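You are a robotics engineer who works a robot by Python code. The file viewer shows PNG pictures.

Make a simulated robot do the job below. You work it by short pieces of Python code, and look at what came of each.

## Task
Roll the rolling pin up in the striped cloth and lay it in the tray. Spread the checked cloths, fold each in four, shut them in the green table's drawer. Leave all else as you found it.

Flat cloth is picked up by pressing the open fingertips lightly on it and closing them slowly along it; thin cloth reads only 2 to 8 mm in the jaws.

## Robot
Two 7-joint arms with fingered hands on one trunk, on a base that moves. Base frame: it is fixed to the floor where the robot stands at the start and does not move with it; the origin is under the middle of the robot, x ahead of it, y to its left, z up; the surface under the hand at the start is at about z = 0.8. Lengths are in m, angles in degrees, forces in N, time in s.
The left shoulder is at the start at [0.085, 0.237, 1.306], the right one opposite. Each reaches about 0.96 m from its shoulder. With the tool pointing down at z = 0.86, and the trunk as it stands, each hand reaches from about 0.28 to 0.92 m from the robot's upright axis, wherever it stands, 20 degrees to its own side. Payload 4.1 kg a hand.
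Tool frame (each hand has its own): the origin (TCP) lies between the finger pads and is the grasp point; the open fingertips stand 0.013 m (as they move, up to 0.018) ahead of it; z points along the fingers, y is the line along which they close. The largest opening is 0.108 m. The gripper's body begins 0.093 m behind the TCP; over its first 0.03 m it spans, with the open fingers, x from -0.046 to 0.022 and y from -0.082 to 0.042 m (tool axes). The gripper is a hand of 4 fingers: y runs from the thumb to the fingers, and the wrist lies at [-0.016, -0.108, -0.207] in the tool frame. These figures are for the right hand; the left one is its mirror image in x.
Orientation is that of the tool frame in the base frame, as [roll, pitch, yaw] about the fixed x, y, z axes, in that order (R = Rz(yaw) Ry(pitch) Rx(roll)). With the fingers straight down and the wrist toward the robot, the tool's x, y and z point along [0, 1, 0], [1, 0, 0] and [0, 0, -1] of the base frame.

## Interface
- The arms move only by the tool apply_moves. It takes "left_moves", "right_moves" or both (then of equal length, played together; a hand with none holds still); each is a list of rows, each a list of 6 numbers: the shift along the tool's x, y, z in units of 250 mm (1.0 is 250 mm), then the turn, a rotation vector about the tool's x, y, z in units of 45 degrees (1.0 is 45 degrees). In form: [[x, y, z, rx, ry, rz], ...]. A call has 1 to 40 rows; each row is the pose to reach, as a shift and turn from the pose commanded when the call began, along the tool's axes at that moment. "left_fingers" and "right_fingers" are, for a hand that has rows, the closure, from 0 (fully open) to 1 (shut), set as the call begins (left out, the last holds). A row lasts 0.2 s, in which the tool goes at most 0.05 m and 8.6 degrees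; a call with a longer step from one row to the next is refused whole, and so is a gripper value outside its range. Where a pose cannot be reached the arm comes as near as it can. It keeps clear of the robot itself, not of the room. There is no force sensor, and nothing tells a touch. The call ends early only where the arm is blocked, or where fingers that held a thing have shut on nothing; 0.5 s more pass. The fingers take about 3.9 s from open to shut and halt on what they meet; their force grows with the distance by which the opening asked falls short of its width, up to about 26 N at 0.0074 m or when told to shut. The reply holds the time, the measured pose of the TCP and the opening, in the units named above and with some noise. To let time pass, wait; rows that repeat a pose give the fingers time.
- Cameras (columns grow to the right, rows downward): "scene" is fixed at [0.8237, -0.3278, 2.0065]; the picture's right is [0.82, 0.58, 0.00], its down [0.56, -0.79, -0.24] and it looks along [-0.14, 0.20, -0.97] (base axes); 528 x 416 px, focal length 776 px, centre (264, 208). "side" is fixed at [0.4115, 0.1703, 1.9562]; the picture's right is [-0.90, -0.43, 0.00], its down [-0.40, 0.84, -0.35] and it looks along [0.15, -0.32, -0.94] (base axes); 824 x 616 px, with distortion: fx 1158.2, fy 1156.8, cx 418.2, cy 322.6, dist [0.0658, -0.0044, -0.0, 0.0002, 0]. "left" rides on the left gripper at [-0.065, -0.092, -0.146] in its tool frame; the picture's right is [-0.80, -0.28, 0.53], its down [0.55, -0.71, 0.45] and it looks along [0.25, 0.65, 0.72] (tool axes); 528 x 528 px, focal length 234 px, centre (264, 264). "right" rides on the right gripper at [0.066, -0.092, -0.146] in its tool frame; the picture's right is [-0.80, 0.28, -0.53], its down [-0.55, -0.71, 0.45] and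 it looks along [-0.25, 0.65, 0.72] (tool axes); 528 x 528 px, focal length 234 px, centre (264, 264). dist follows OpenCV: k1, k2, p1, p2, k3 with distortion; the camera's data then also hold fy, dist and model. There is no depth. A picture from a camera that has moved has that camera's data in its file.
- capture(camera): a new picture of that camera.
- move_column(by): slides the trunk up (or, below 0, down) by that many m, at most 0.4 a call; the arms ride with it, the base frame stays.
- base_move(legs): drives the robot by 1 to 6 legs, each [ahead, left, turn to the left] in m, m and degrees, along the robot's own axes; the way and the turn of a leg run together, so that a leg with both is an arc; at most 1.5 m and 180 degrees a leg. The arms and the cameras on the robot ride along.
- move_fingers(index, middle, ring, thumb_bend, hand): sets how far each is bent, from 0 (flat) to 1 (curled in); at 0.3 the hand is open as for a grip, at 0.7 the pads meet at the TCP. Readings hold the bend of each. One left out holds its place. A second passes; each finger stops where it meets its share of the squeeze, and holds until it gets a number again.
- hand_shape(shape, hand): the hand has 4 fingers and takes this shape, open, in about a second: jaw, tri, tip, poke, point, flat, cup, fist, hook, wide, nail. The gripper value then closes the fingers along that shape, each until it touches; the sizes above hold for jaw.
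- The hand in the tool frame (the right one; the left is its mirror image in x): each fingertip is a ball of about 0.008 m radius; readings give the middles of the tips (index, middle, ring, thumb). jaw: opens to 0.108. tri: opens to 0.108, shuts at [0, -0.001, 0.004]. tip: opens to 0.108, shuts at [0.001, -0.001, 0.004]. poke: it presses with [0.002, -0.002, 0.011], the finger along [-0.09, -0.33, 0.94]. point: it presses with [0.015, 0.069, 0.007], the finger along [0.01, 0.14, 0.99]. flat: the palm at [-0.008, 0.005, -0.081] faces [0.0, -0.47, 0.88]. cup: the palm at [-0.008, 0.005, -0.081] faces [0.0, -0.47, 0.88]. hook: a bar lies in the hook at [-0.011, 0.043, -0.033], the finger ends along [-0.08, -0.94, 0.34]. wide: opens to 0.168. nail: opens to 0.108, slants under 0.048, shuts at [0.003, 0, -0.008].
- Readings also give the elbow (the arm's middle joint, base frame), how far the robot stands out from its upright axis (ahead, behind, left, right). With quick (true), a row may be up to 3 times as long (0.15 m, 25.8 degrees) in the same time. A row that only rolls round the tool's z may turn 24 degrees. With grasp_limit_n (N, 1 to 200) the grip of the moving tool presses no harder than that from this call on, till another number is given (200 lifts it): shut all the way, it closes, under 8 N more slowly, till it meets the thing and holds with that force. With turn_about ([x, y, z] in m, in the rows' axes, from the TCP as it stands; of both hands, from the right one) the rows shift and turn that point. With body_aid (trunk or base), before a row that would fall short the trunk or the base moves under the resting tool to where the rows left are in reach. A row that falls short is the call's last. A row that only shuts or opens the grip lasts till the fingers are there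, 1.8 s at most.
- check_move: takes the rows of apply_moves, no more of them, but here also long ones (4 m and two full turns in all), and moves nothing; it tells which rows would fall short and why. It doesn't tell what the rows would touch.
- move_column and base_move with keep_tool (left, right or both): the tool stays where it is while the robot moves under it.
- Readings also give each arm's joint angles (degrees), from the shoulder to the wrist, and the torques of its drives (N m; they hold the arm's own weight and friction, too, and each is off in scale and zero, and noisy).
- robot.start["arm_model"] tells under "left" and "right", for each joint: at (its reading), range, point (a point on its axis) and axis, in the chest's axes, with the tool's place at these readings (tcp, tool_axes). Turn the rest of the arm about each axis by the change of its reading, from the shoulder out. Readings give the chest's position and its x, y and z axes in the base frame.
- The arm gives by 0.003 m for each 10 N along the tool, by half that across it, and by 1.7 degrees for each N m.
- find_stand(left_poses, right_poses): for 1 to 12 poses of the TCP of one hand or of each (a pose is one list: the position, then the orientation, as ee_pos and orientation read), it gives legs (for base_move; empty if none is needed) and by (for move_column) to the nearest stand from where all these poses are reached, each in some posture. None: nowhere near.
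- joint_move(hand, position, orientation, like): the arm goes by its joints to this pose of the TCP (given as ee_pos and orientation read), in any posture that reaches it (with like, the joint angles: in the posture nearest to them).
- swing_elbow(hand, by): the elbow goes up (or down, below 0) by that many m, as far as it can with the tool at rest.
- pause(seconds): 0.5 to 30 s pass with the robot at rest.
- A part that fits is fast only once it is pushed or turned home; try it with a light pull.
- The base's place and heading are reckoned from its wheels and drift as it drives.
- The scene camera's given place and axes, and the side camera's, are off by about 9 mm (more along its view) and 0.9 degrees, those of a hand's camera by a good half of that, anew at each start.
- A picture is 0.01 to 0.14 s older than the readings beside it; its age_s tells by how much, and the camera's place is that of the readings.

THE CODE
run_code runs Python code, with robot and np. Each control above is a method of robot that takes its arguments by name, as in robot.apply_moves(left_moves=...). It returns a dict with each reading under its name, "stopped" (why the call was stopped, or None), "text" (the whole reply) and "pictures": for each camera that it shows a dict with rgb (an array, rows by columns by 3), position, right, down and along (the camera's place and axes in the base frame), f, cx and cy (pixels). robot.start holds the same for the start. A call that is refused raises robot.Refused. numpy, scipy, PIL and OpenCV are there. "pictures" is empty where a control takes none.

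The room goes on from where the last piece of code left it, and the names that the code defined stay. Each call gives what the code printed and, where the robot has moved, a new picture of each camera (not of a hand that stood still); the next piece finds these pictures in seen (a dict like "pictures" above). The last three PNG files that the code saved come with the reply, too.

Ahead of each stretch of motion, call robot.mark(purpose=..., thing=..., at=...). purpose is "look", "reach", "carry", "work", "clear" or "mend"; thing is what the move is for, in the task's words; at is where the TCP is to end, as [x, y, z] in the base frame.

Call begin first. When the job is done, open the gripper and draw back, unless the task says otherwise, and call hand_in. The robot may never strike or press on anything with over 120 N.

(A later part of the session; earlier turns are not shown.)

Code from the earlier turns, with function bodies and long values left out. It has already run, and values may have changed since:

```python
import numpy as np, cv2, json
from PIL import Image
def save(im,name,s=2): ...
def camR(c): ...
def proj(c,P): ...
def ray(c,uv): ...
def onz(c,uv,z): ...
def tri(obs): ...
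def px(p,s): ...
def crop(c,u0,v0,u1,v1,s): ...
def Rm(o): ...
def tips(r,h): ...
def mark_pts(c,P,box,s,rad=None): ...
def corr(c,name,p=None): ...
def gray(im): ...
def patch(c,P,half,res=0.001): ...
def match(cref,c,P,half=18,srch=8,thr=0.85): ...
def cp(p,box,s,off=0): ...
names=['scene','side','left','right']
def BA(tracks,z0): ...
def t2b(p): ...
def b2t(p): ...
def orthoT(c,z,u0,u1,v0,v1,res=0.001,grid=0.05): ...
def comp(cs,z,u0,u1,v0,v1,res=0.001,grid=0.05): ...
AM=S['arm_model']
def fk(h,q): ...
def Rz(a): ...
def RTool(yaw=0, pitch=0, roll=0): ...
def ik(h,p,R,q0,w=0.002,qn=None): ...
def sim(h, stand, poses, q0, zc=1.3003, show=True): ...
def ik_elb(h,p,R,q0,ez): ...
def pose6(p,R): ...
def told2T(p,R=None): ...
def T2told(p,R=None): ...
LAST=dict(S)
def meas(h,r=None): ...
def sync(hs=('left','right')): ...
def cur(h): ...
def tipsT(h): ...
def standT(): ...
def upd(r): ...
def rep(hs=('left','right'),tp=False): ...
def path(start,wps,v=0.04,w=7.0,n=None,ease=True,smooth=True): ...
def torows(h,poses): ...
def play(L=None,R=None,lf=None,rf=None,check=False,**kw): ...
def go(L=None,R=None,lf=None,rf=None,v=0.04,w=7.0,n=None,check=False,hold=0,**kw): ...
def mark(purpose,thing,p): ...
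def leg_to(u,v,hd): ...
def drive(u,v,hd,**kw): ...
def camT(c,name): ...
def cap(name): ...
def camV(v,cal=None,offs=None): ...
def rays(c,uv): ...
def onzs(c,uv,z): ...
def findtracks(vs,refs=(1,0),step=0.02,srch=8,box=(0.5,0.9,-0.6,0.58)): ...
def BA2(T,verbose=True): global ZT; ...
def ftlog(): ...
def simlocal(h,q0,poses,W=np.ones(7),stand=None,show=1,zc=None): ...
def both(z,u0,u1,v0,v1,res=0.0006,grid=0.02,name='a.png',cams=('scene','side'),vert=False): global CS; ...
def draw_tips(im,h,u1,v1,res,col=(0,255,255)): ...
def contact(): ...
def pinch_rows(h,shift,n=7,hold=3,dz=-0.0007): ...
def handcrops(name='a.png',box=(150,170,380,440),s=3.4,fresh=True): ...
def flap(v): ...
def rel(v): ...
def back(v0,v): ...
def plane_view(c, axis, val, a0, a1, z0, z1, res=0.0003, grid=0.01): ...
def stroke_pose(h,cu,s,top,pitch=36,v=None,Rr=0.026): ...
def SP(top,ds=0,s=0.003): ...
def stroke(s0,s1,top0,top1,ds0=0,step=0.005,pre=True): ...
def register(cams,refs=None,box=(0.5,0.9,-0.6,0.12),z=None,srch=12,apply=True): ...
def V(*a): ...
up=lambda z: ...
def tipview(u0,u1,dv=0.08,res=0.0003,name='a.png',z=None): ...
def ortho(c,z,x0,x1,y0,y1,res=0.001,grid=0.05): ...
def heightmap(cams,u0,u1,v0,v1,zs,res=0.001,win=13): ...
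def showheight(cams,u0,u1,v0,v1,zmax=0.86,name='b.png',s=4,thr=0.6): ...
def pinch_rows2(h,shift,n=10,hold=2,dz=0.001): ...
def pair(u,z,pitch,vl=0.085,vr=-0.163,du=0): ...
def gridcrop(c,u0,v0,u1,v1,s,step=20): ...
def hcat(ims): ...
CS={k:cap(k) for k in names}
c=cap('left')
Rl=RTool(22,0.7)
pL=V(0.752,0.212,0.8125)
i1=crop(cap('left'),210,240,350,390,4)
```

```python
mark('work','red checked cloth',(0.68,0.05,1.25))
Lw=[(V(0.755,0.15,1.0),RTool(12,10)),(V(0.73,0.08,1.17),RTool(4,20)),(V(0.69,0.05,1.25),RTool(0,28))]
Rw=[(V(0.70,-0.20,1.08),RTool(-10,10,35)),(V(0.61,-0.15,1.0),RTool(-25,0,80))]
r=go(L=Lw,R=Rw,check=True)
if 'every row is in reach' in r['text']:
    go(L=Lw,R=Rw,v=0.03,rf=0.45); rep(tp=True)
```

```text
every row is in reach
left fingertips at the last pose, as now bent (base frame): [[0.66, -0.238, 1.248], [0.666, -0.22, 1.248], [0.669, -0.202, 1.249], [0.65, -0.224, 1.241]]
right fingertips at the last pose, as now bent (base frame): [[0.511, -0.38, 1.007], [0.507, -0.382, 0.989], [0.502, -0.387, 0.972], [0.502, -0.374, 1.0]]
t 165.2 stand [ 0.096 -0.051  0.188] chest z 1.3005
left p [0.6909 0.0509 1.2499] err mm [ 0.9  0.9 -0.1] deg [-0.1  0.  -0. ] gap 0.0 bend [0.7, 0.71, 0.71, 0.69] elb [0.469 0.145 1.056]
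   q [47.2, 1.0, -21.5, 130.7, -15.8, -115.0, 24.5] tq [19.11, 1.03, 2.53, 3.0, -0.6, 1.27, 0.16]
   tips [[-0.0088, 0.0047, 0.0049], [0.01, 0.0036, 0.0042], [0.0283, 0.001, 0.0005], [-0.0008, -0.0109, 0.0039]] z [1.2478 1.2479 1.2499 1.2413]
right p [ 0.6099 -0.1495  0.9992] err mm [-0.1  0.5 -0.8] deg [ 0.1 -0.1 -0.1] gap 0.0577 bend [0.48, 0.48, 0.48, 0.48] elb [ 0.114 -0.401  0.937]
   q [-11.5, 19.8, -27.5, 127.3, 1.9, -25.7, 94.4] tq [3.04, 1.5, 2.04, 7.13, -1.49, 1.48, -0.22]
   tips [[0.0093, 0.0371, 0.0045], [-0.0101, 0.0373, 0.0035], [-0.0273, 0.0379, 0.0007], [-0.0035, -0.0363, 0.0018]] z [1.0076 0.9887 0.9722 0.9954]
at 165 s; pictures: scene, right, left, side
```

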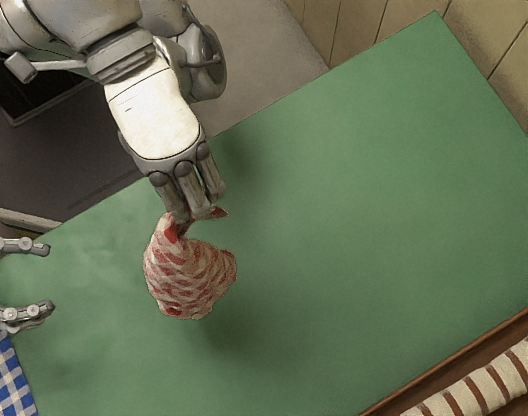

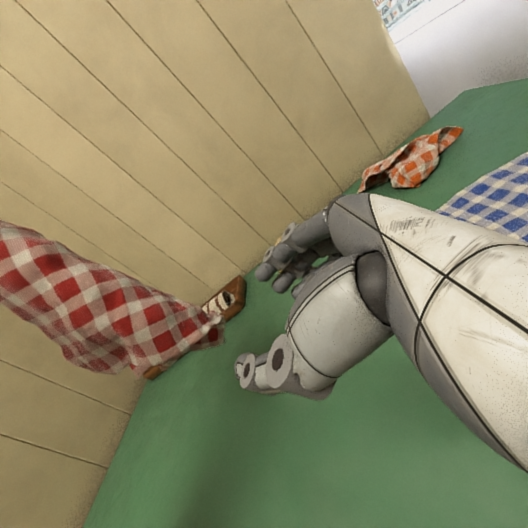

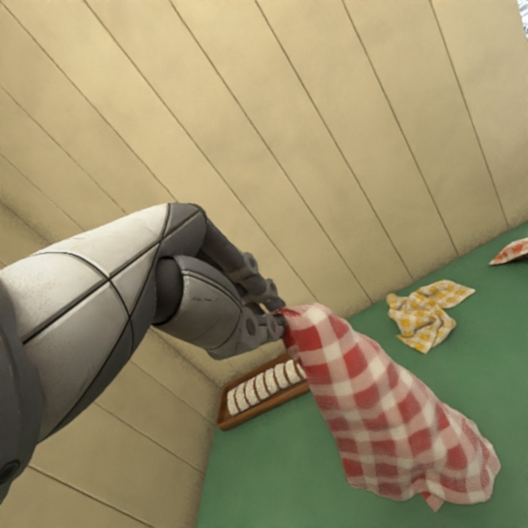

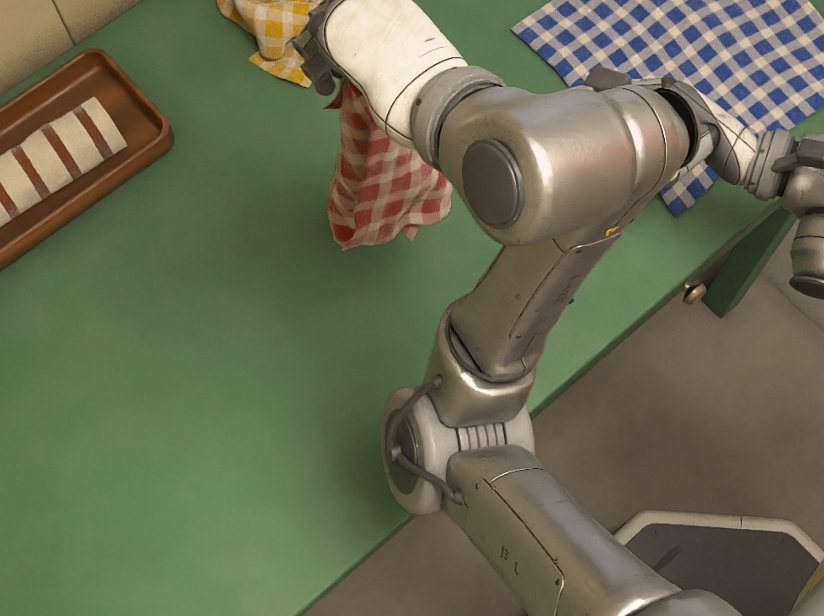

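```python
CS={k:cap(k) for k in names}
Image.fromarray(hcat([gridcrop(CS['left'],270,290,510,528,3.4),gridcrop(CS['side'],310,70,470,270,4)])).save('a.png')
Image.fromarray(hcat([gridcrop(CS['right'],0,200,250,410,3.6),gridcrop(CS['scene'],130,195,250,335,5.4)])).save('b.png')
```

```text
at 169 s; pictures: a.png, b.png
```

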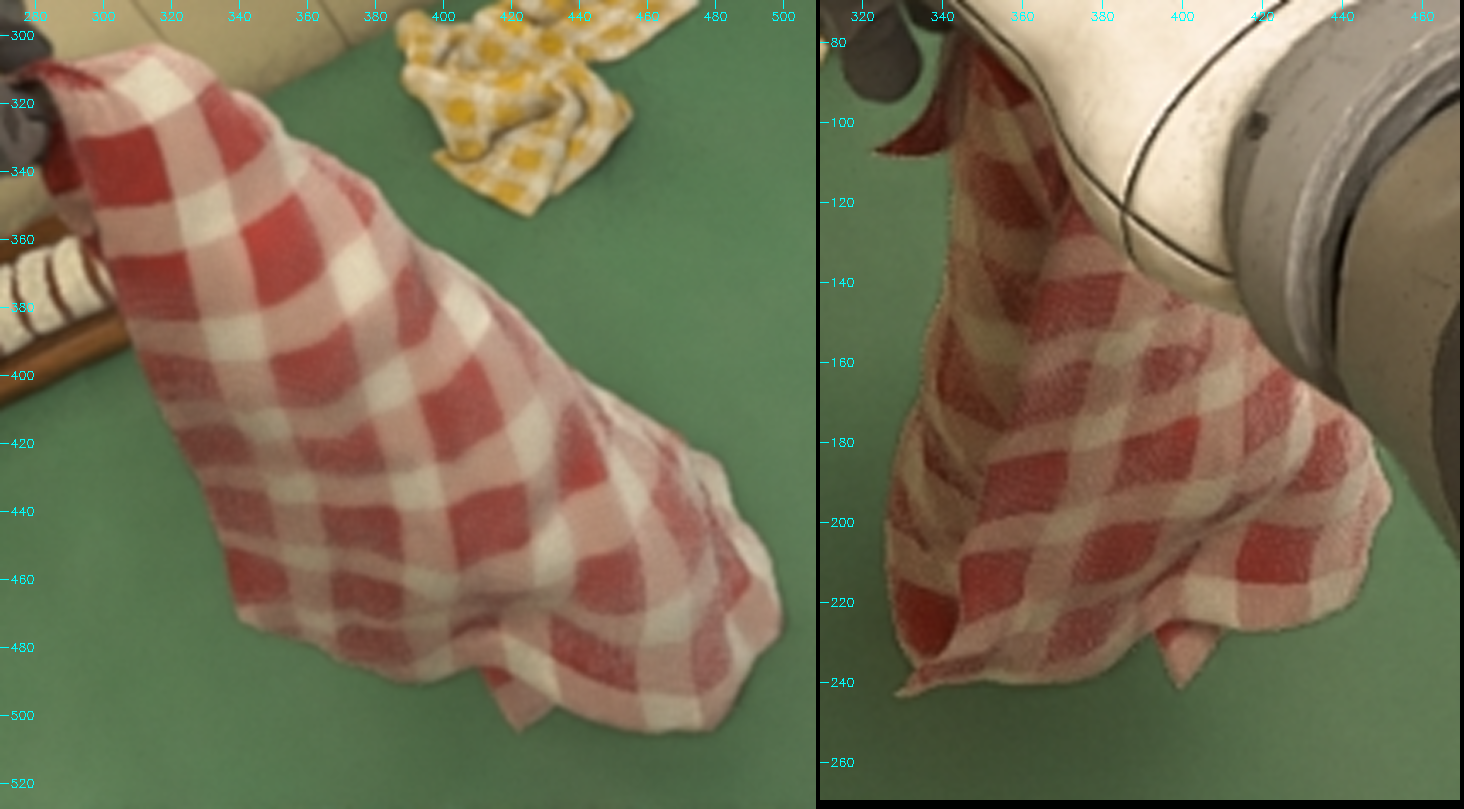

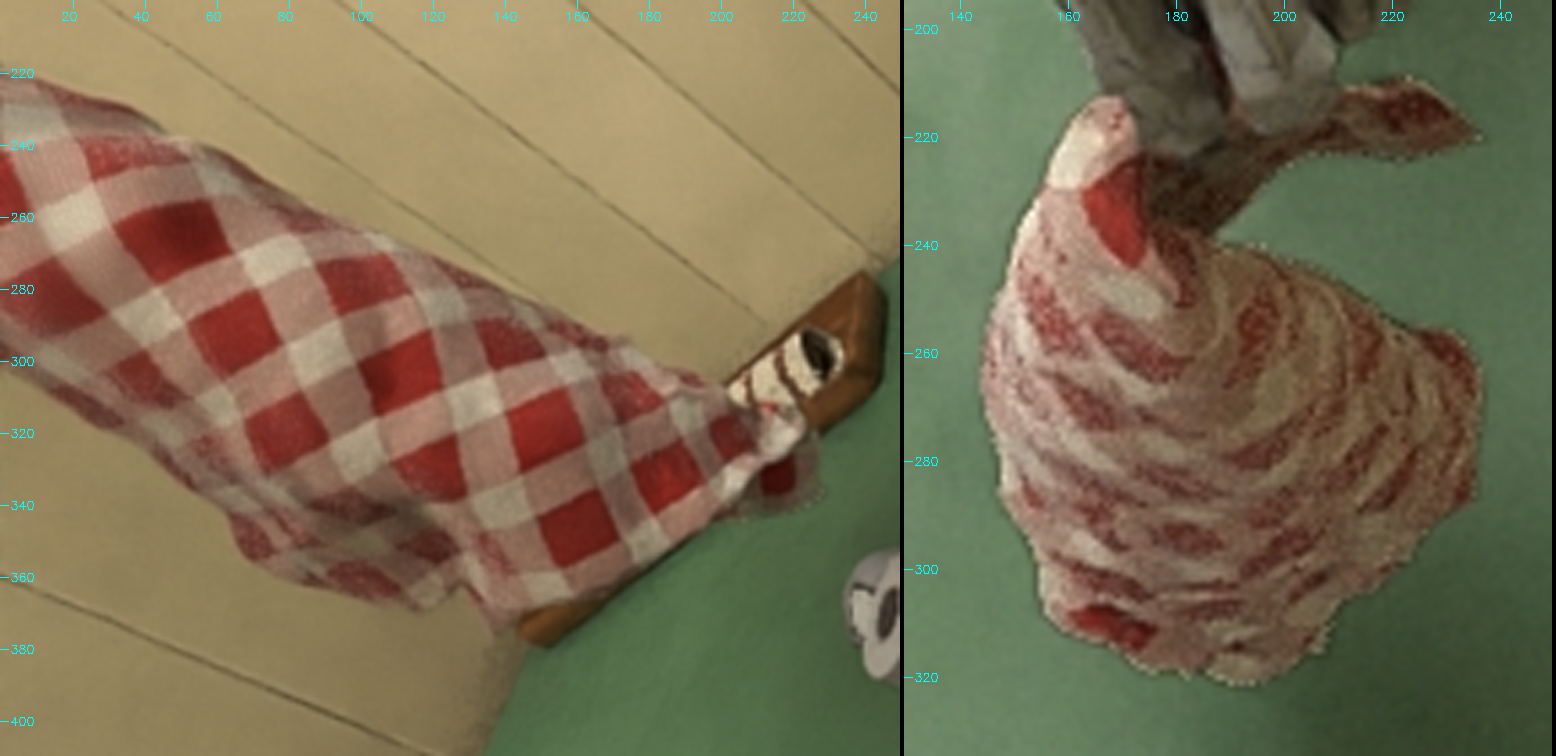

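```python
def epi(ca,uv,cb,zs=np.arange(0.85,1.2,0.03)):
    return [(round(z,2),np.round(proj(cb,onz(ca,uv,z))[0]).astype(int).tolist()) for z in zs]
p1,e=tri([(CS['left'],(340,472)),(CS['side'],(329,243))]); print(p1,e,{k:proj(CS[k],p1)[0] for k in('right','scene')})
p2,e=tri([(CS['left'],(422,504)),(CS['side'],(399,241))]); print(p2,e,{k:proj(CS[k],p2)[0] for k in('right','scene')})
print(epi(CS['left'],(340,472),CS['right'])); print(epi(CS['left'],(422,504),CS['right']))
print(epi(CS['scene'],(235,220),CS['side'],np.arange(0.9,1.3,0.04)))
```

```text
[0.6792 0.1057 1.042 ] [array([0.1, 0.4]), array([-0.2, -0.3])] {'right': array([ 94.7802, 364.8514]), 'scene': array([235.0322, 215.7017])}
[0.6547 0.0469 1.0007] [array([-0.3, -0.7]), array([0.3, 0.4])] {'right': array([140.3151, 375.8217]), 'scene': array([188.697 , 230.0007])}
[(np.float64(0.85), [193, 387]), (np.float64(0.88), [182, 385]), (np.float64(0.91), [171, 382]), (np.float64(0.94), [158, 379]), (np.float64(0.97), [143, 376]), (np.float64(1.0), [125, 372]), (np.float64(1.03), [104, 367]), (np.float64(1.06), [80, 361]), (np.float64(1.09), [49, 354]), (np.float64(1.12), [12, 345]), (np.float64(1.15), [-35, 334]), (np.float64(1.18), [-98, 320])]
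[(np.float64(0.85), [225, 396]), (np.float64(0.88), [212, 393]), (np.float64(0.91), [198, 390]), (np.float64(0.94), [181, 386]), (np.float64(0.97), [163, 381]), (np.float64(1.0), [141, 376]), (np.float64(1.03), [115, 370]), (np.float64(1.06), [85, 363]), (np.float64(1.09), [48, 355]), (np.float64(1.12), [2, 344]), (np.float64(1.15), [-55, 331]), (np.float64(1.18), [-130, 313])]
[(np.float64(0.9), [350, 327]), (np.float64(0.94), [344, 304]), (np.float64(0.98), [338, 279]), (np.float64(1.02), [332, 252]), (np.float64(1.06), [325, 224]), (np.float64(1.1), [317, 193]), (np.float64(1.14), [309, 161]), (np.float64(1.18), [300, 125]), (np.float64(1.22), [291, 87]), (np.float64(1.26), [280, 45])]
at 169 s; pictures: none, as the robot has not moved
```

```python
CS={k:cap(k) for k in names}
def sweep(ref,others,box,d0,d1,step=0.002,win=7,s=1):
    """plane-sweep stereo in the ref camera; returns 3D points and score"""
    u0,v0,u1,v1=box; U,Vv=np.meshgrid(np.arange(u0,u1,1/s),np.arange(v0,v1,1/s))
    D=rays(ref,np.stack([U.ravel(),Vv.ravel()],1)).reshape(U.shape+(3,))
    def nrm(im):
        im=cv2.GaussianBlur(im,(0,0),0.7*s); m=cv2.blur(im,(win*s,win*s)); return im,m,np.sqrt(np.maximum(cv2.blur(im*im,(win*s,win*s))-m*m,9))
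    A=nrm(cv2.remap(gray(ref['rgb']),U.astype('f4'),Vv.astype('f4'),cv2.INTER_LINEAR)); best=np.full(U.shape,-2.,'f4'); dep=np.zeros(U.shape)
    G=[gray(o['rgb']) for o in others]
    for d in np.arange(d0,d1,step):
        P=ref['position']+D*d; sc=[]
        for o,g in zip(others,G):
            uv,_=proj(o,P); B=nrm(cv2.remap(g,uv[...,0].astype('f4'),uv[...,1].astype('f4'),cv2.INTER_LINEAR))
            sc.append((cv2.blur(A[0]*B[0],(win*s,win*s))-A[1]*B[1])/(A[2]*B[2]))
        sc=np.mean(sc,0); m=sc>best; best[m]=sc[m]; dep[m]=d
    return ref['position']+D*dep[...,None],best
for a,b in [((340,472),(329,243)),((400,490),(378,236)),((418,484),(392,223)),((440,499),(412,226)),((465,504),(433,224)),((482,502),(443,217)),((498,470),(452,193)),((422,504),(399,241))]:
    p,e=tri([(CS['left'],a),(CS['side'],b)]); print(a,p,e,np.round(proj(CS['right'],p)[0]))
Image.fromarray(hcat([gridcrop(CS['left'],320,430,510,520,4.4),gridcrop(CS['right'],50,300,240,390,4.4)])).save('a.png')
```

```text
(340, 472) [0.6792 0.1057 1.042 ] [array([0.1, 0.4]), array([-0.2, -0.3])] [ 95. 365.]
(400, 490) [0.667  0.0602 1.0082] [array([-1. , -2.1]), array([1.1, 1.4])] [133. 369.]
(418, 484) [0.6689 0.0416 1.0057] [array([-1.4, -2.9]), array([1.5, 1.9])] [144. 361.]
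(440, 499) [0.6554 0.0292 1.0037] [array([-1.8, -3.1]), array([1.6, 1.8])] [147. 367.]
(465, 504) [0.648  0.0117 0.9985] [array([-0.3, -0.6]), array([0.3, 0.3])] [157. 368.]
(482, 502) [ 0.6487 -0.0017  0.9932] [array([-0.9, -1.3]), array([0.6, 0.7])] [168. 364.]
(498, 470) [ 0.6691 -0.03    0.9778] [array([0.9, 1.1]), array([-0.6, -0.6])] [200. 343.]
(422, 504) [0.6547 0.0469 1.0007] [array([-0.3, -0.7]), array([0.3, 0.4])] [140. 376.]
at 169 s; pictures: a.png
```

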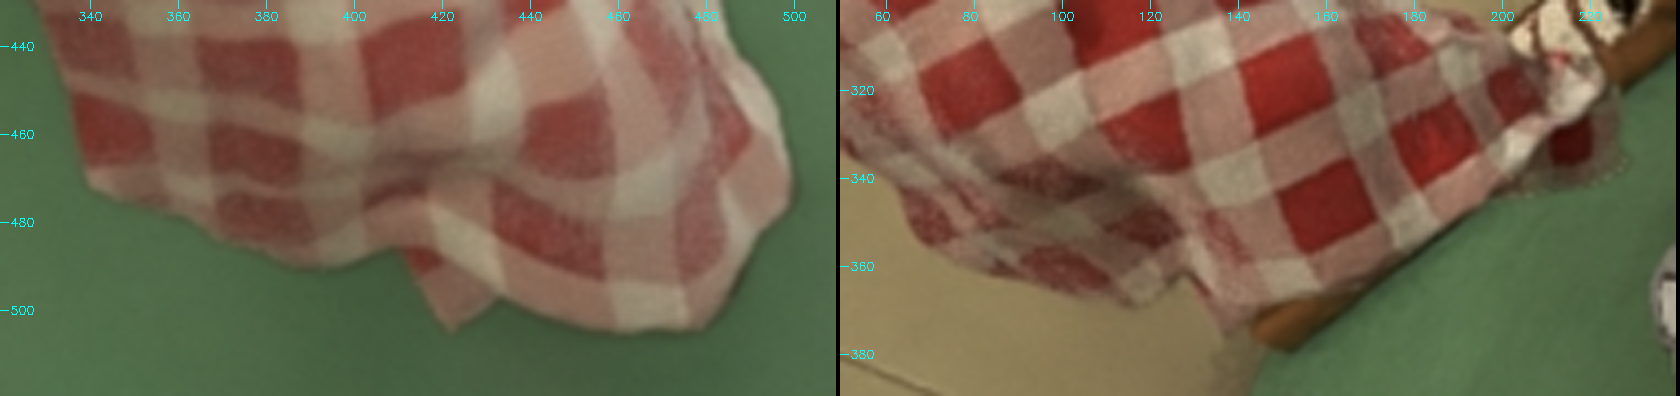

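```python
def segd(a,b,c,d):
    t=np.linspace(0,1,9)[:,None]; P=a+(b-a)*t; Q=c+(d-c)*t
    return np.linalg.norm(P[:,None]-Q[None],axis=2).min()
def armpts(h,q,stand=None,zc=None):
    stand=standT() if stand is None else stand; zc=LAST['chest position'][2] if zc is None else zc
    Rs=Rz(stand[2]); o=np.array([stand[0],stand[1],zc]); pp,RR,pts,_=fk(h,q); W=pts@Rs.T+o
    return W[1],W[3],W[5],Rs@(pp+RR@V(0,0,-0.05))+o
def armsdist(qL,qR):
    A=armpts('left',qL);B=armpts('right',qR)
    return min(segd(A[i],A[i+1],B[j],B[j+1]) for i in range(3) for j in range(3))
def reach(h,p,R,q0=None):
    s=standT(); Rs=Rz(s[2]); o=np.array([s[0],s[1],LAST['chest position'][2]])
    return ik(h,Rs.T@(np.array(p)-o),Rs.T@R,np.array(LAST[h+'_joint angles'] if q0 is None else q0,float),w=0.01)
def Rzy(z,y):
    z=np.array(z,float);z/=np.linalg.norm(z); y=np.array(y,float); y-=z*(y@z); y/=np.linalg.norm(y); return np.array([np.cross(y,z),y,z]).T
def az(a,e=0): a,e=np.radians([a,e]); return V(np.cos(a)*np.cos(e),np.sin(a)*np.cos(e),np.sin(e))
off=p1-cur('left')[0]
for psi in (45,60,75,90):
  for vv in (0.05,0.15):
    pl=V(0.76,vv,1.24); ql,el,rl=reach('left',pl,RTool(psi,28)); c1=pl+Rz(psi)@off
    for e in (0,30):
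        al=90+psi; qr,er,rr=reach('right',c1,Rzy(az(al-180,e),az(al-90)),q0=[30,20,-50,100,0,-60,-40])
        print(psi,vv,e,'L %.3f %.0f'%(el,rl),np.round(ql).astype(int),'R %.3f %.0f'%(er,rr),np.round(qr).astype(int),'d %.2f'%armsdist(ql,qr))
for psi in (-120,-150,-170):
    pl=V(0.66,0.08,1.22); ql,el,rl=reach('left',pl,RTool(psi,-10),q0=[70,50,-60,100,60,-80,-100]); print(psi,'L %.3f %.0f'%(el,rl),np.round(ql).astype(int))
```

```text
45 0.05 0 L 0.000 0 [  56   -8  -20   92  -52 -115   46] R 0.000 0 [ 44  -8 -72  69 -52 -88   3] d 0.06
45 0.05 30 L 0.000 0 [  56   -8  -20   92  -52 -115   46] R 0.000 0 [ 50  -7 -89  51 -61 -93   7] d 0.13
45 0.15 0 L 0.000 0 [  52    2  -17  102  -45 -115   41] R 0.000 0 [ 57 -23 -81  44 -37 -89  15] d 0.04
45 0.15 30 L 0.000 0 [  52    2  -17  102  -45 -115   41] R 0.009 3 [  61  -23 -110   31  -33  -92   17] d 0.09
60 0.05 0 L 0.000 0 [  60  -16  -11   78  -67 -115   52] R 0.000 0 [ 36   1 -70  84 -56 -73  -3] d 0.08
60 0.05 30 L 0.000 0 [  60  -16  -11   78  -67 -115   52] R 0.000 0 [ 46   4 -87  67 -71 -81   9] d 0.16
60 0.15 0 L 0.000 0 [  56   -5  -11   90  -60 -115   45] R 0.000 0 [ 46 -12 -75  65 -51 -76   5] d 0.06
60 0.15 30 L 0.000 0 [  56   -5  -11   90  -60 -115   45] R 0.000 0 [ 53 -12 -94  46 -62 -83  15] d 0.12
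75 0.05 0 L 0.000 0 [  67  -23    6   64  -83 -115   61] R 0.000 0 [ 28   8 -63  95 -56 -52 -10] d 0.11
75 0.05 30 L 0.000 0 [  67  -23    6   64  -83 -115   61] R 0.000 0 [ 46  14 -88  77 -78 -70  18] d 0.20
75 0.15 0 L 0.000 0 [  60  -11    0   77  -75 -115   52] R 0.000 0 [ 38  -2 -71  80 -55 -58  -2] d 0.09
75 0.15 30 L 0.000 0 [  60  -11    0   77  -75 -115   52] R 0.000 0 [ 52   0 -92  61 -72 -73  20] d 0.16
90 0.05 0 L 0.022 6 [  72  -23   18   53  -92 -115   71] R 0.000 0 [ 14   5 -48 103 -34 -25 -45] d 0.14
90 0.05 30 L 0.022 6 [  72  -23   18   53  -92 -115   71] R 0.000 0 [ 52  23 -93  81 -85 -64  34] d 0.24
90 0.15 0 L 0.000 0 [  68  -17   17   63  -91 -115   63] R 0.000 0 [ 21  -4 -53  88 -50 -28 -27] d 0.12
90 0.15 30 L 0.000 0 [  68  -17   17   63  -91 -115   63] R 0.000 0 [ 55   9 -95  68 -80 -65  33] d 0.19
-120 L 0.000 0 [ 81  54 -50 104 120 -92 -48]
-150 L 0.000 0 [  84   49  -51   97  125 -105  -74]
-170 L 0.000 0 [  85   46  -53   96  125 -113  -91]
at 169 s; pictures: none, as the robot has not moved
```

```python
import time, inspect
cs={n:cap(n) for n in ['scene','side','left','right']}
print(cs['scene'].keys())
```

```text
dict_keys(['position', 'right', 'down', 'along', 'f', 'cx', 'cy', 'age_s', 'rgb'])
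at 169 s; pictures: none, as the robot has not moved
```

```python
from PIL import Image
Image.fromarray(cs['scene']['rgb']).resize((1056,832),Image.LANCZOS).save('a.png')
Image.fromarray(cs['side']['rgb']).resize((1236,924),Image.LANCZOS).save('b.png')
Image.fromarray(np.hstack([cs['left']['rgb'],cs['right']['rgb']])).resize((1584,792),Image.LANCZOS).save('c.png')
rep()
```

```text
t 165.2 stand [ 0.096 -0.051  0.188] chest z 1.3005
left p [0.6909 0.0509 1.2499] err mm [ 0.9  0.9 -0.1] deg [-0.1  0.  -0. ] gap 0.0 bend [0.7, 0.71, 0.71, 0.69] elb [0.469 0.145 1.056]
   q [47.2, 1.0, -21.5, 130.7, -15.8, -115.0, 24.5] tq [19.11, 1.03, 2.53, 3.0, -0.6, 1.27, 0.16]
right p [ 0.6099 -0.1495  0.9992] err mm [-0.1  0.5 -0.8] deg [ 0.1 -0.1 -0.1] gap 0.0577 bend [0.48, 0.48, 0.48, 0.48] elb [ 0.114 -0.401  0.937]
   q [-11.5, 19.8, -27.5, 127.3, 1.9, -25.7, 94.4] tq [3.04, 1.5, 2.04, 7.13, -1.49, 1.48, -0.22]
at 169 s; pictures: a.png, b.png, c.png
```

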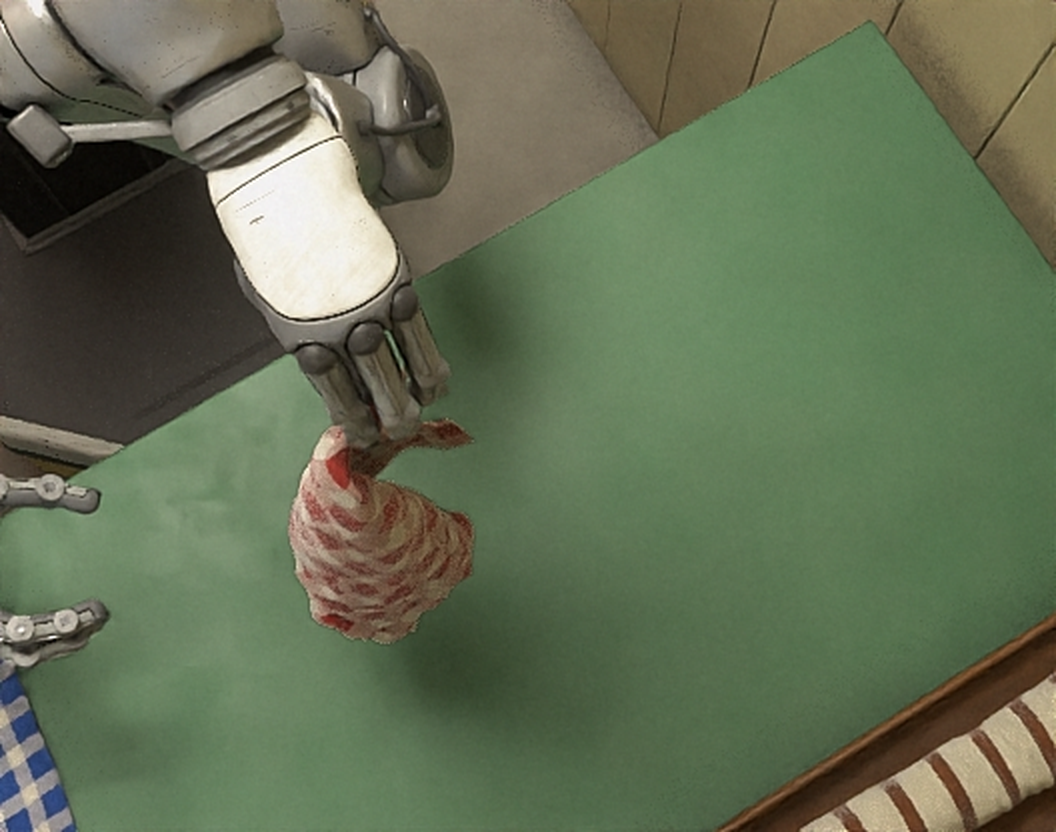

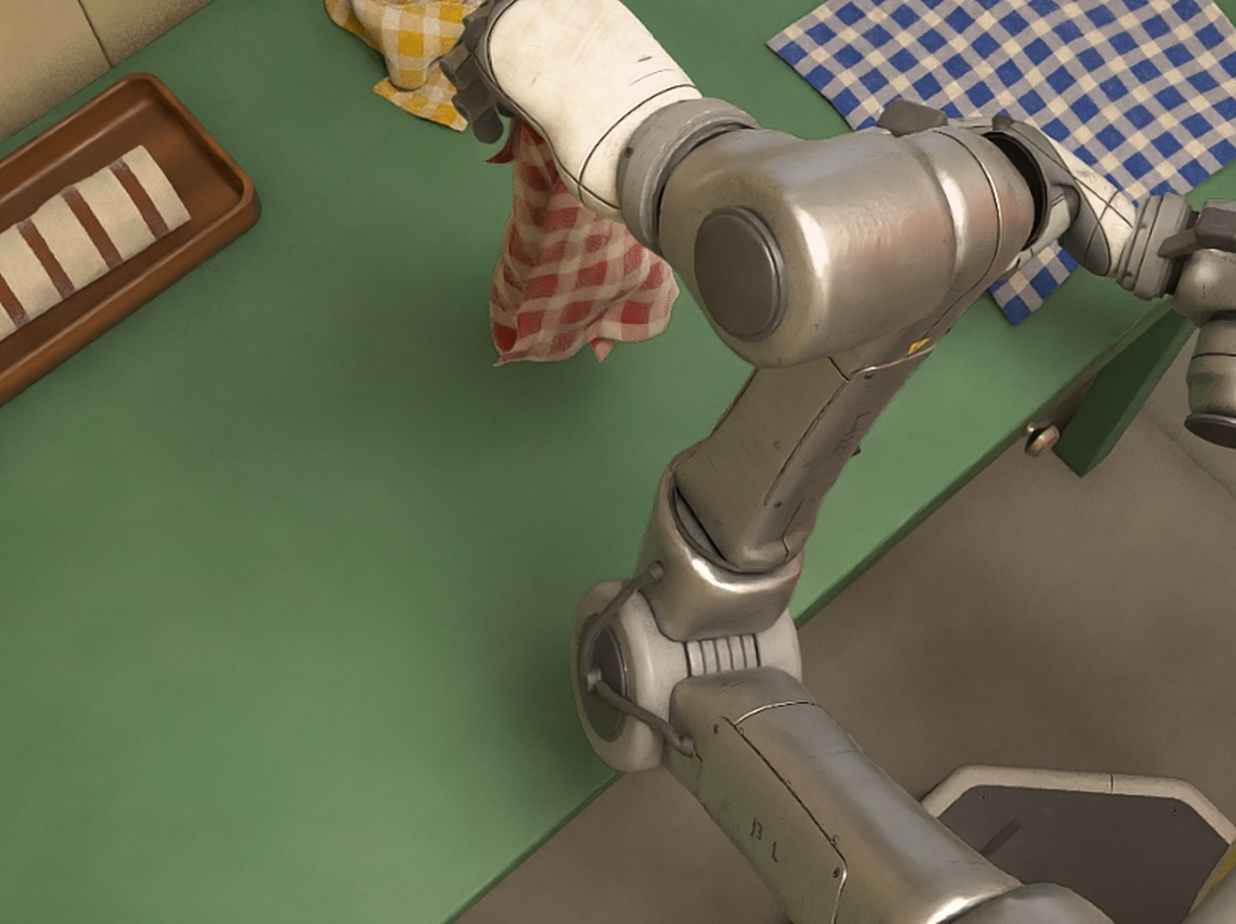

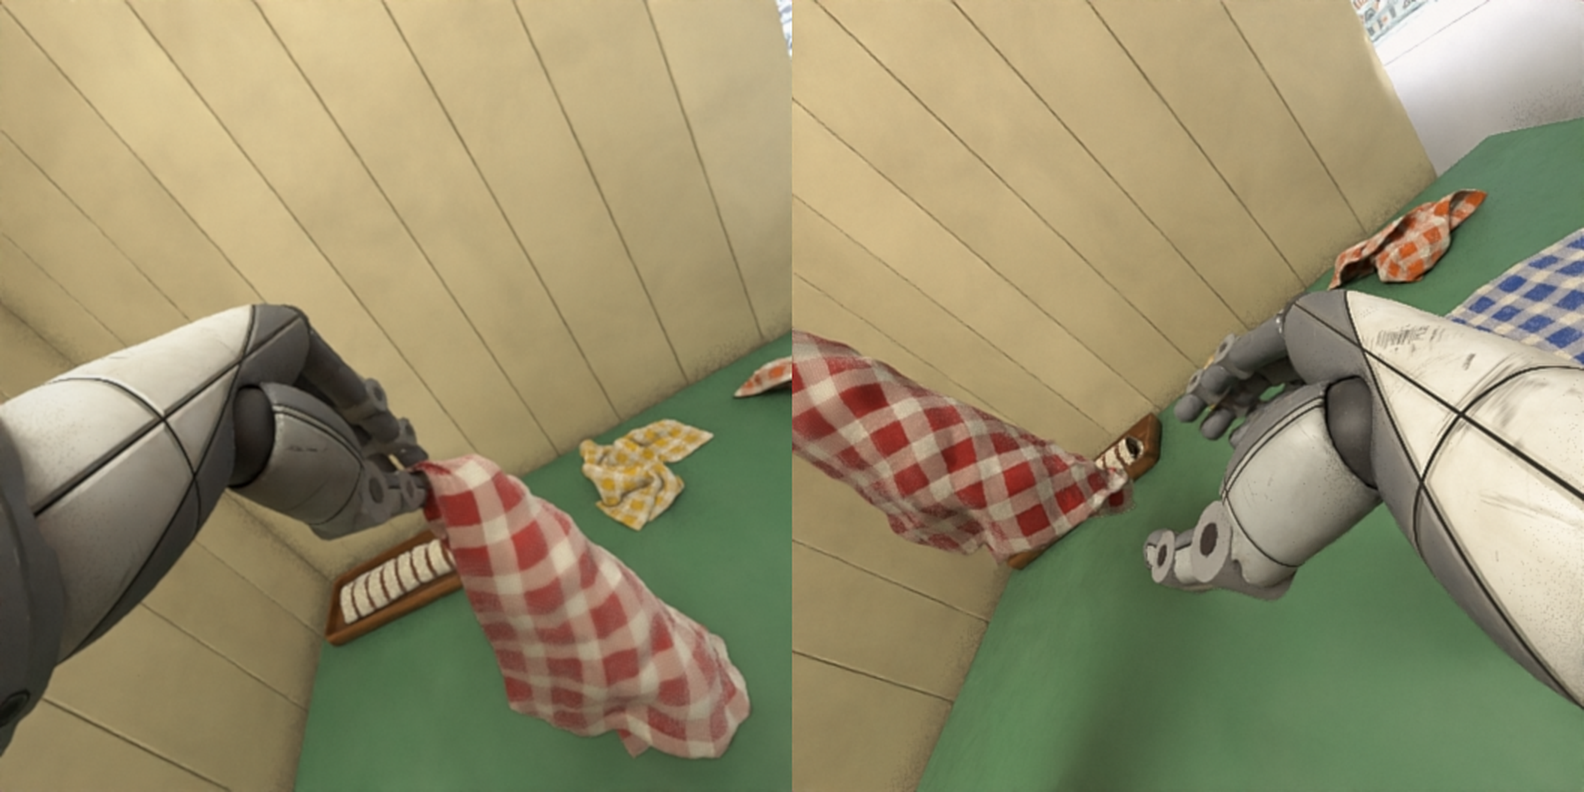

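```python
print(AM['left']['range']); print(AM['right']['range'])
print(robot.start['text'][:2500])
qL=np.array(LAST['left_joint angles'])
for (p,yw,pt) in [((0.66,0.08,1.20),-150,-15),((0.62,0.0,1.19),-150,-20),((0.62,0.0,1.19),-130,-20)]:
    print(p,yw,pt)
    P=path(cur('left'),[(V(0.69,0.05,1.21),RTool(yw*0.25,10)),(V(*p),RTool(yw*0.6,pt)),(V(*p),RTool(yw,pt))],0.04,7)
    o=simlocal('left',qL,P,show=4)
```

```text
[[-66.0, 170.0], [-23.0, 147.0], [-147.0, 147.0], [2.0, 144.0], [-164.0, 164.0], [-115.0, 115.0], [-172.0, 172.0]]
[[-66.0, 170.0], [-23.0, 147.0], [-147.0, 147.0], [2.0, 144.0], [-164.0, 164.0], [-115.0, 115.0], [-172.0, 172.0]]
t: 0.0
left_ee_pos: [0.6696, 0.1452, 0.9687]
left_orientation: [180.0, 0.0, 90.0]
left_finger_gap: 0.1076
left_shape: jaw
left_bend: [0.3, 0.3, 0.3, 0.3]
left_fingertips: [[-0.0086, 0.0606, 0.004], [0.01, 0.0619, 0.004], [0.0273, 0.0623, -0.0003], [0.0065, -0.0614, 0.0027]]
left_joint angles: [45.3, 39.9, -53.9, 108.8, 26.5, -82.6, 66.6]
left_joint torques: [22.71, 7.71, 8.18, 3.96, -1.62, 0.45, 0.18]
left_elbow: [0.357, 0.427, 1.111]
right_ee_pos: [0.4507, -0.3335, 0.9984]
right_orientation: [-180.0, 0.0, 90.0]
right_finger_gap: 0.1079
right_shape: jaw
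right_bend: [0.3, 0.3, 0.3, 0.3]
right_fingertips: [[0.0095, 0.0605, 0.0045], [-0.0098, 0.0621, 0.0045], [-0.0275, 0.0617, 0.0005], [-0.0071, -0.0611, 0.0025]]
right_joint angles: [7.7, 7.4, 8.8, 143.8, 10.4, -114.6, 2.2]
right_joint torques: [6.48, 2.82, 1.07, 4.32, -0.77, 0.89, -0.11]
right_elbow: [0.155, -0.291, 0.928]
trunk travel left (down, up): [-0.806, 0.134]
robot x, y, heading: [0.0027, -0.0024, 0.0]
stands out: [0.75, 0.29, 0.5, 0.39]
chest position: [0.0022, -0.0, 1.3003]
chest axes: [[1.0, 0.0, -0.0017], [0.0, 1.0, 0.0], [0.0017, 0.0, 1.0]]
(0.66, 0.08, 1.2) -150 -15
0 [0.69  0.05  1.245] err 0.000 [  47    1  -19  131  -11 -115   22] elb [0.466 0.145 1.055]
4 [0.69  0.05  1.216] err 0.013 [  47    6   -8  130   22 -115   13] elb [0.475 0.18  1.062]
8 [0.684 0.056 1.206] err 0.002 [  51   20   -8  123   56 -115    9] elb [0.497 0.264 1.105]
12 [0.665 0.075 1.201] err 0.001 [  56   30  -14  117   80 -115   -3] elb [0.509 0.317 1.159]
16 [0.66 0.08 1.2 ] err 0.001 [  63   35  -22  110   94 -115  -23] elb [0.522 0.332 1.207]
20 [0.66 0.08 1.2 ] err 0.001 [  67   38  -28  105  105 -115  -47] elb [0.528 0.337 1.241]
24 [0.66 0.08 1.2 ] err 0.001 [  73   41  -36  103  112 -115  -67] elb [0.532 0.342 1.277]
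(0.62, 0.0, 1.19) -150 -20
0 [0.69  0.05  1.245] err 0.000 [  47    1  -19  131  -11 -115   22] elb [0.467 0.145 1.055]
4 [0.69  0.05  1.217] err 0.013 [  47    6   -8  130   23 -115   14] elb [0.477 0.182 1.064]
8 [0.677 0.04  1.202] err 0.003 [  52   20  -11  124   55 -115   12] elb [0.499 0.261 1.107]
12 [0.632 0.009 1.192] err 0.001 [  59   26  -22  121   77 -115    7] elb [0.524 0.279 1.163]
16 [0.62 0.   1.19] err 0.000 [  66   28  -30  115   90 -115  -10] elb [0.541 0.276 1.207]
20 [0.62 0.   1.19] err 0.001 [  69   29  -32  112   99 -115  -34] elb [0.546 0.277 1.227]
24 [0.62 0.   1.19] err 0.000 [  73   31  -36  110  106 -115  -54] elb [0.55  0.281 1.252]
(0.62, 0.0, 1.19) -130 -20
0 [0.69  0.05  1.245] err 0.001 [  47    1  -19  131  -11 -115   22] elb [0.467 0.145 1.055]
4 [0.69  0.05  1.214] err 0.017 [  48    7   -8  129   24 -115   16] elb [0.479 0.187 1.067]
8 [0.665 0.032 1.198] err 0.003 [  54   23  -17  125   58 -115   18] elb [0.506 0.274 1.124]
12 [0.621 0.001 1.19 ] err 0.001 [  63   27  -28  120   80 -115   13] elb [0.534 0.28  1.188]
16 [0.62 0.   1.19] err 0.000 [  66   28  -30  115   90 -115  -10] elb [0.541 0.276 1.207]
20 [0.62 0.   1.19] err 0.000 [  69   29  -32  112   99 -115  -33] elb [0.546 0.277 1.226]
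21 [0.62 0.   1.19] err 0.000 [  69   29  -33  112  100 -115  -36] elb [0.546 0.278 1.229]
at 169 s; pictures: none, as the robot has not moved
```

```python
W=[(V(0.69,0.05,1.205),RTool(-35,14)),(V(0.675,0.045,1.195),RTool(-90,-8)),(V(0.66,0.04,1.195),RTool(-155,-18))]
P=path(cur('left'),W,0.04,6.5)
o=simlocal('left',qL,P,show=3)
r=play(L=P,check=True)
for pz in [(0.69,-0.005,0.98)]:
    for a in (100,115,130):
        R=Rzy(az(a,0),az(a-90)); print(a, reach('right',V(*pz),R))
```

```text
0 [0.69  0.05  1.244] err 0.000 [  47    1  -19  131  -12 -115   23] elb [0.465 0.146 1.053]
3 [0.69  0.05  1.217] err 0.001 [  45    2  -10  132   10 -115   13] elb [0.461 0.157 1.047]
6 [0.69  0.05  1.204] err 0.007 [  46    8   -4  128   34 -115    8] elb [0.474 0.197 1.061]
9 [0.686 0.049 1.199] err 0.002 [  49   16   -5  123   55 -115    3] elb [0.491 0.244 1.089]
12 [0.68  0.047 1.196] err 0.001 [  54   22   -9  116   71 -115   -5] elb [0.507 0.272 1.125]
15 [0.675 0.045 1.195] err 0.001 [  59   27  -16  109   85 -115  -16] elb [0.523 0.29  1.168]
18 [0.67  0.043 1.195] err 0.001 [  63   30  -21  106   94 -115  -31] elb [0.531 0.298 1.196]
21 [0.666 0.042 1.195] err 0.001 [  67   33  -28  104  101 -115  -46] elb [0.538 0.304 1.228]
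24 [0.662 0.041 1.195] err 0.001 [  73   35  -35  103  107 -115  -62] elb [0.544 0.308 1.262]
26 [0.66  0.04  1.195] err 0.001 [  75   36  -39  103  109 -115  -68] elb [0.545 0.309 1.277]
every row is in reach
left fingertips at the last pose, as now bent (base frame): [[0.622, -0.216, 1.189], [0.623, -0.235, 1.19], [0.626, -0.253, 1.194], [0.637, -0.224, 1.194]]
100 (array([ 14.3515,   9.1242, -16.9458,  99.3068,  81.6341, -43.1022,  29.1753]), np.float64(1.208572789084696e-05), np.float64(0.008962899304628477))
115 (array([ 21.8305,   3.283 ,  -4.964 ,  87.0977,  88.6813, -67.2918,  19.0719]), np.float64(1.1452183851954604e-05), np.float64(0.007456211054670642))
130 (array([ 32.2176,   1.181 ,   1.8755,  70.9651,  91.6705, -85.5208,  11.8476]), np.float64(1.4794390799681366e-05), np.float64(0.00794667945437267))
at 169 s; pictures: scene, side
```

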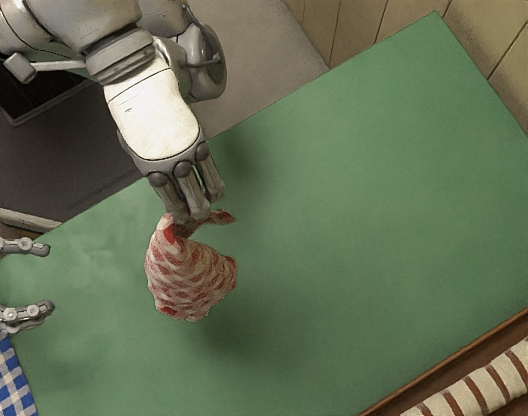

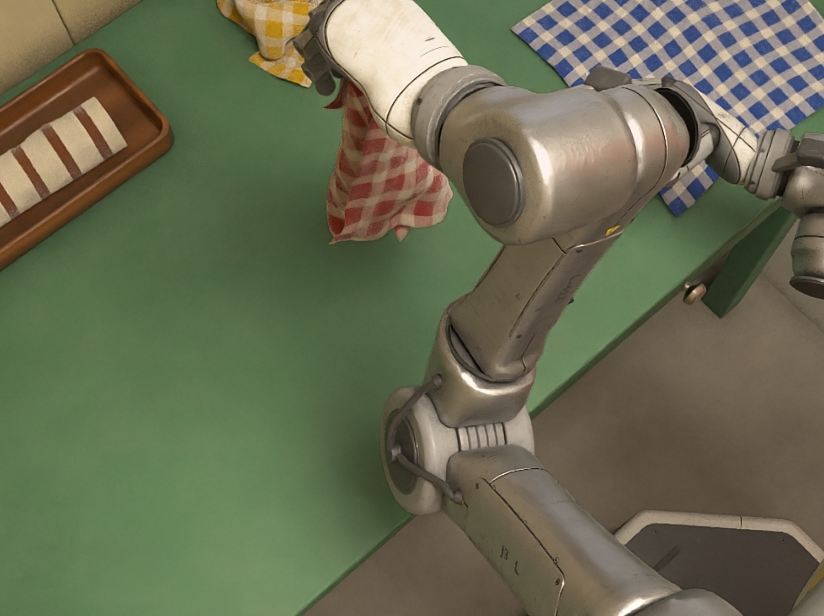

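```python
mark('work','red checked cloth',V(0.66,0.04,1.195))
r=play(L=P); rep()
def look(sc=2,names_=('scene','side','left','right')):
    global cs
    cs={n:cap(n) for n in names_}
    return cs
def show4():
    Image.fromarray(cs['scene']['rgb']).resize((1056,832),Image.LANCZOS).save('a.png')
    Image.fromarray(cs['side']['rgb']).resize((1236,924),Image.LANCZOS).save('b.png')
    Image.fromarray(np.hstack([cs['left']['rgb'],cs['right']['rgb']])).resize((1584,792),Image.LANCZOS).save('c.png')
time.sleep(2)
look(); show4()
```

```text
t 174.5 stand [ 0.096 -0.051  0.188] chest z 1.3012
left p [0.661  0.042  1.1949] err mm [ 1.   2.  -0.1] deg [-0.  -0.  -0.1] gap 0.0 bend [0.69, 0.71, 0.71, 0.7] elb [0.537 0.338 1.356]
   q [85.6, 44.8, -56.2, 103.3, 116.9, -100.3, -73.9] tq [25.35, 7.3, 9.11, -0.25, -0.48, 0.17, 0.06]
right p [ 0.6098 -0.1499  0.999 ] err mm [-0.2  0.1 -1. ] deg [-0.  -0.1 -0. ] gap 0.0577 bend [0.48, 0.48, 0.48, 0.48] elb [ 0.114 -0.404  0.938]
   q [-11.5, 20.2, -27.8, 127.1, 1.3, -25.4, 95.2] tq [3.67, 1.78, 3.01, 6.88, -1.48, 1.4, -0.21]
at 175 s; pictures: scene, left, side, a.png, b.png, c.png
```

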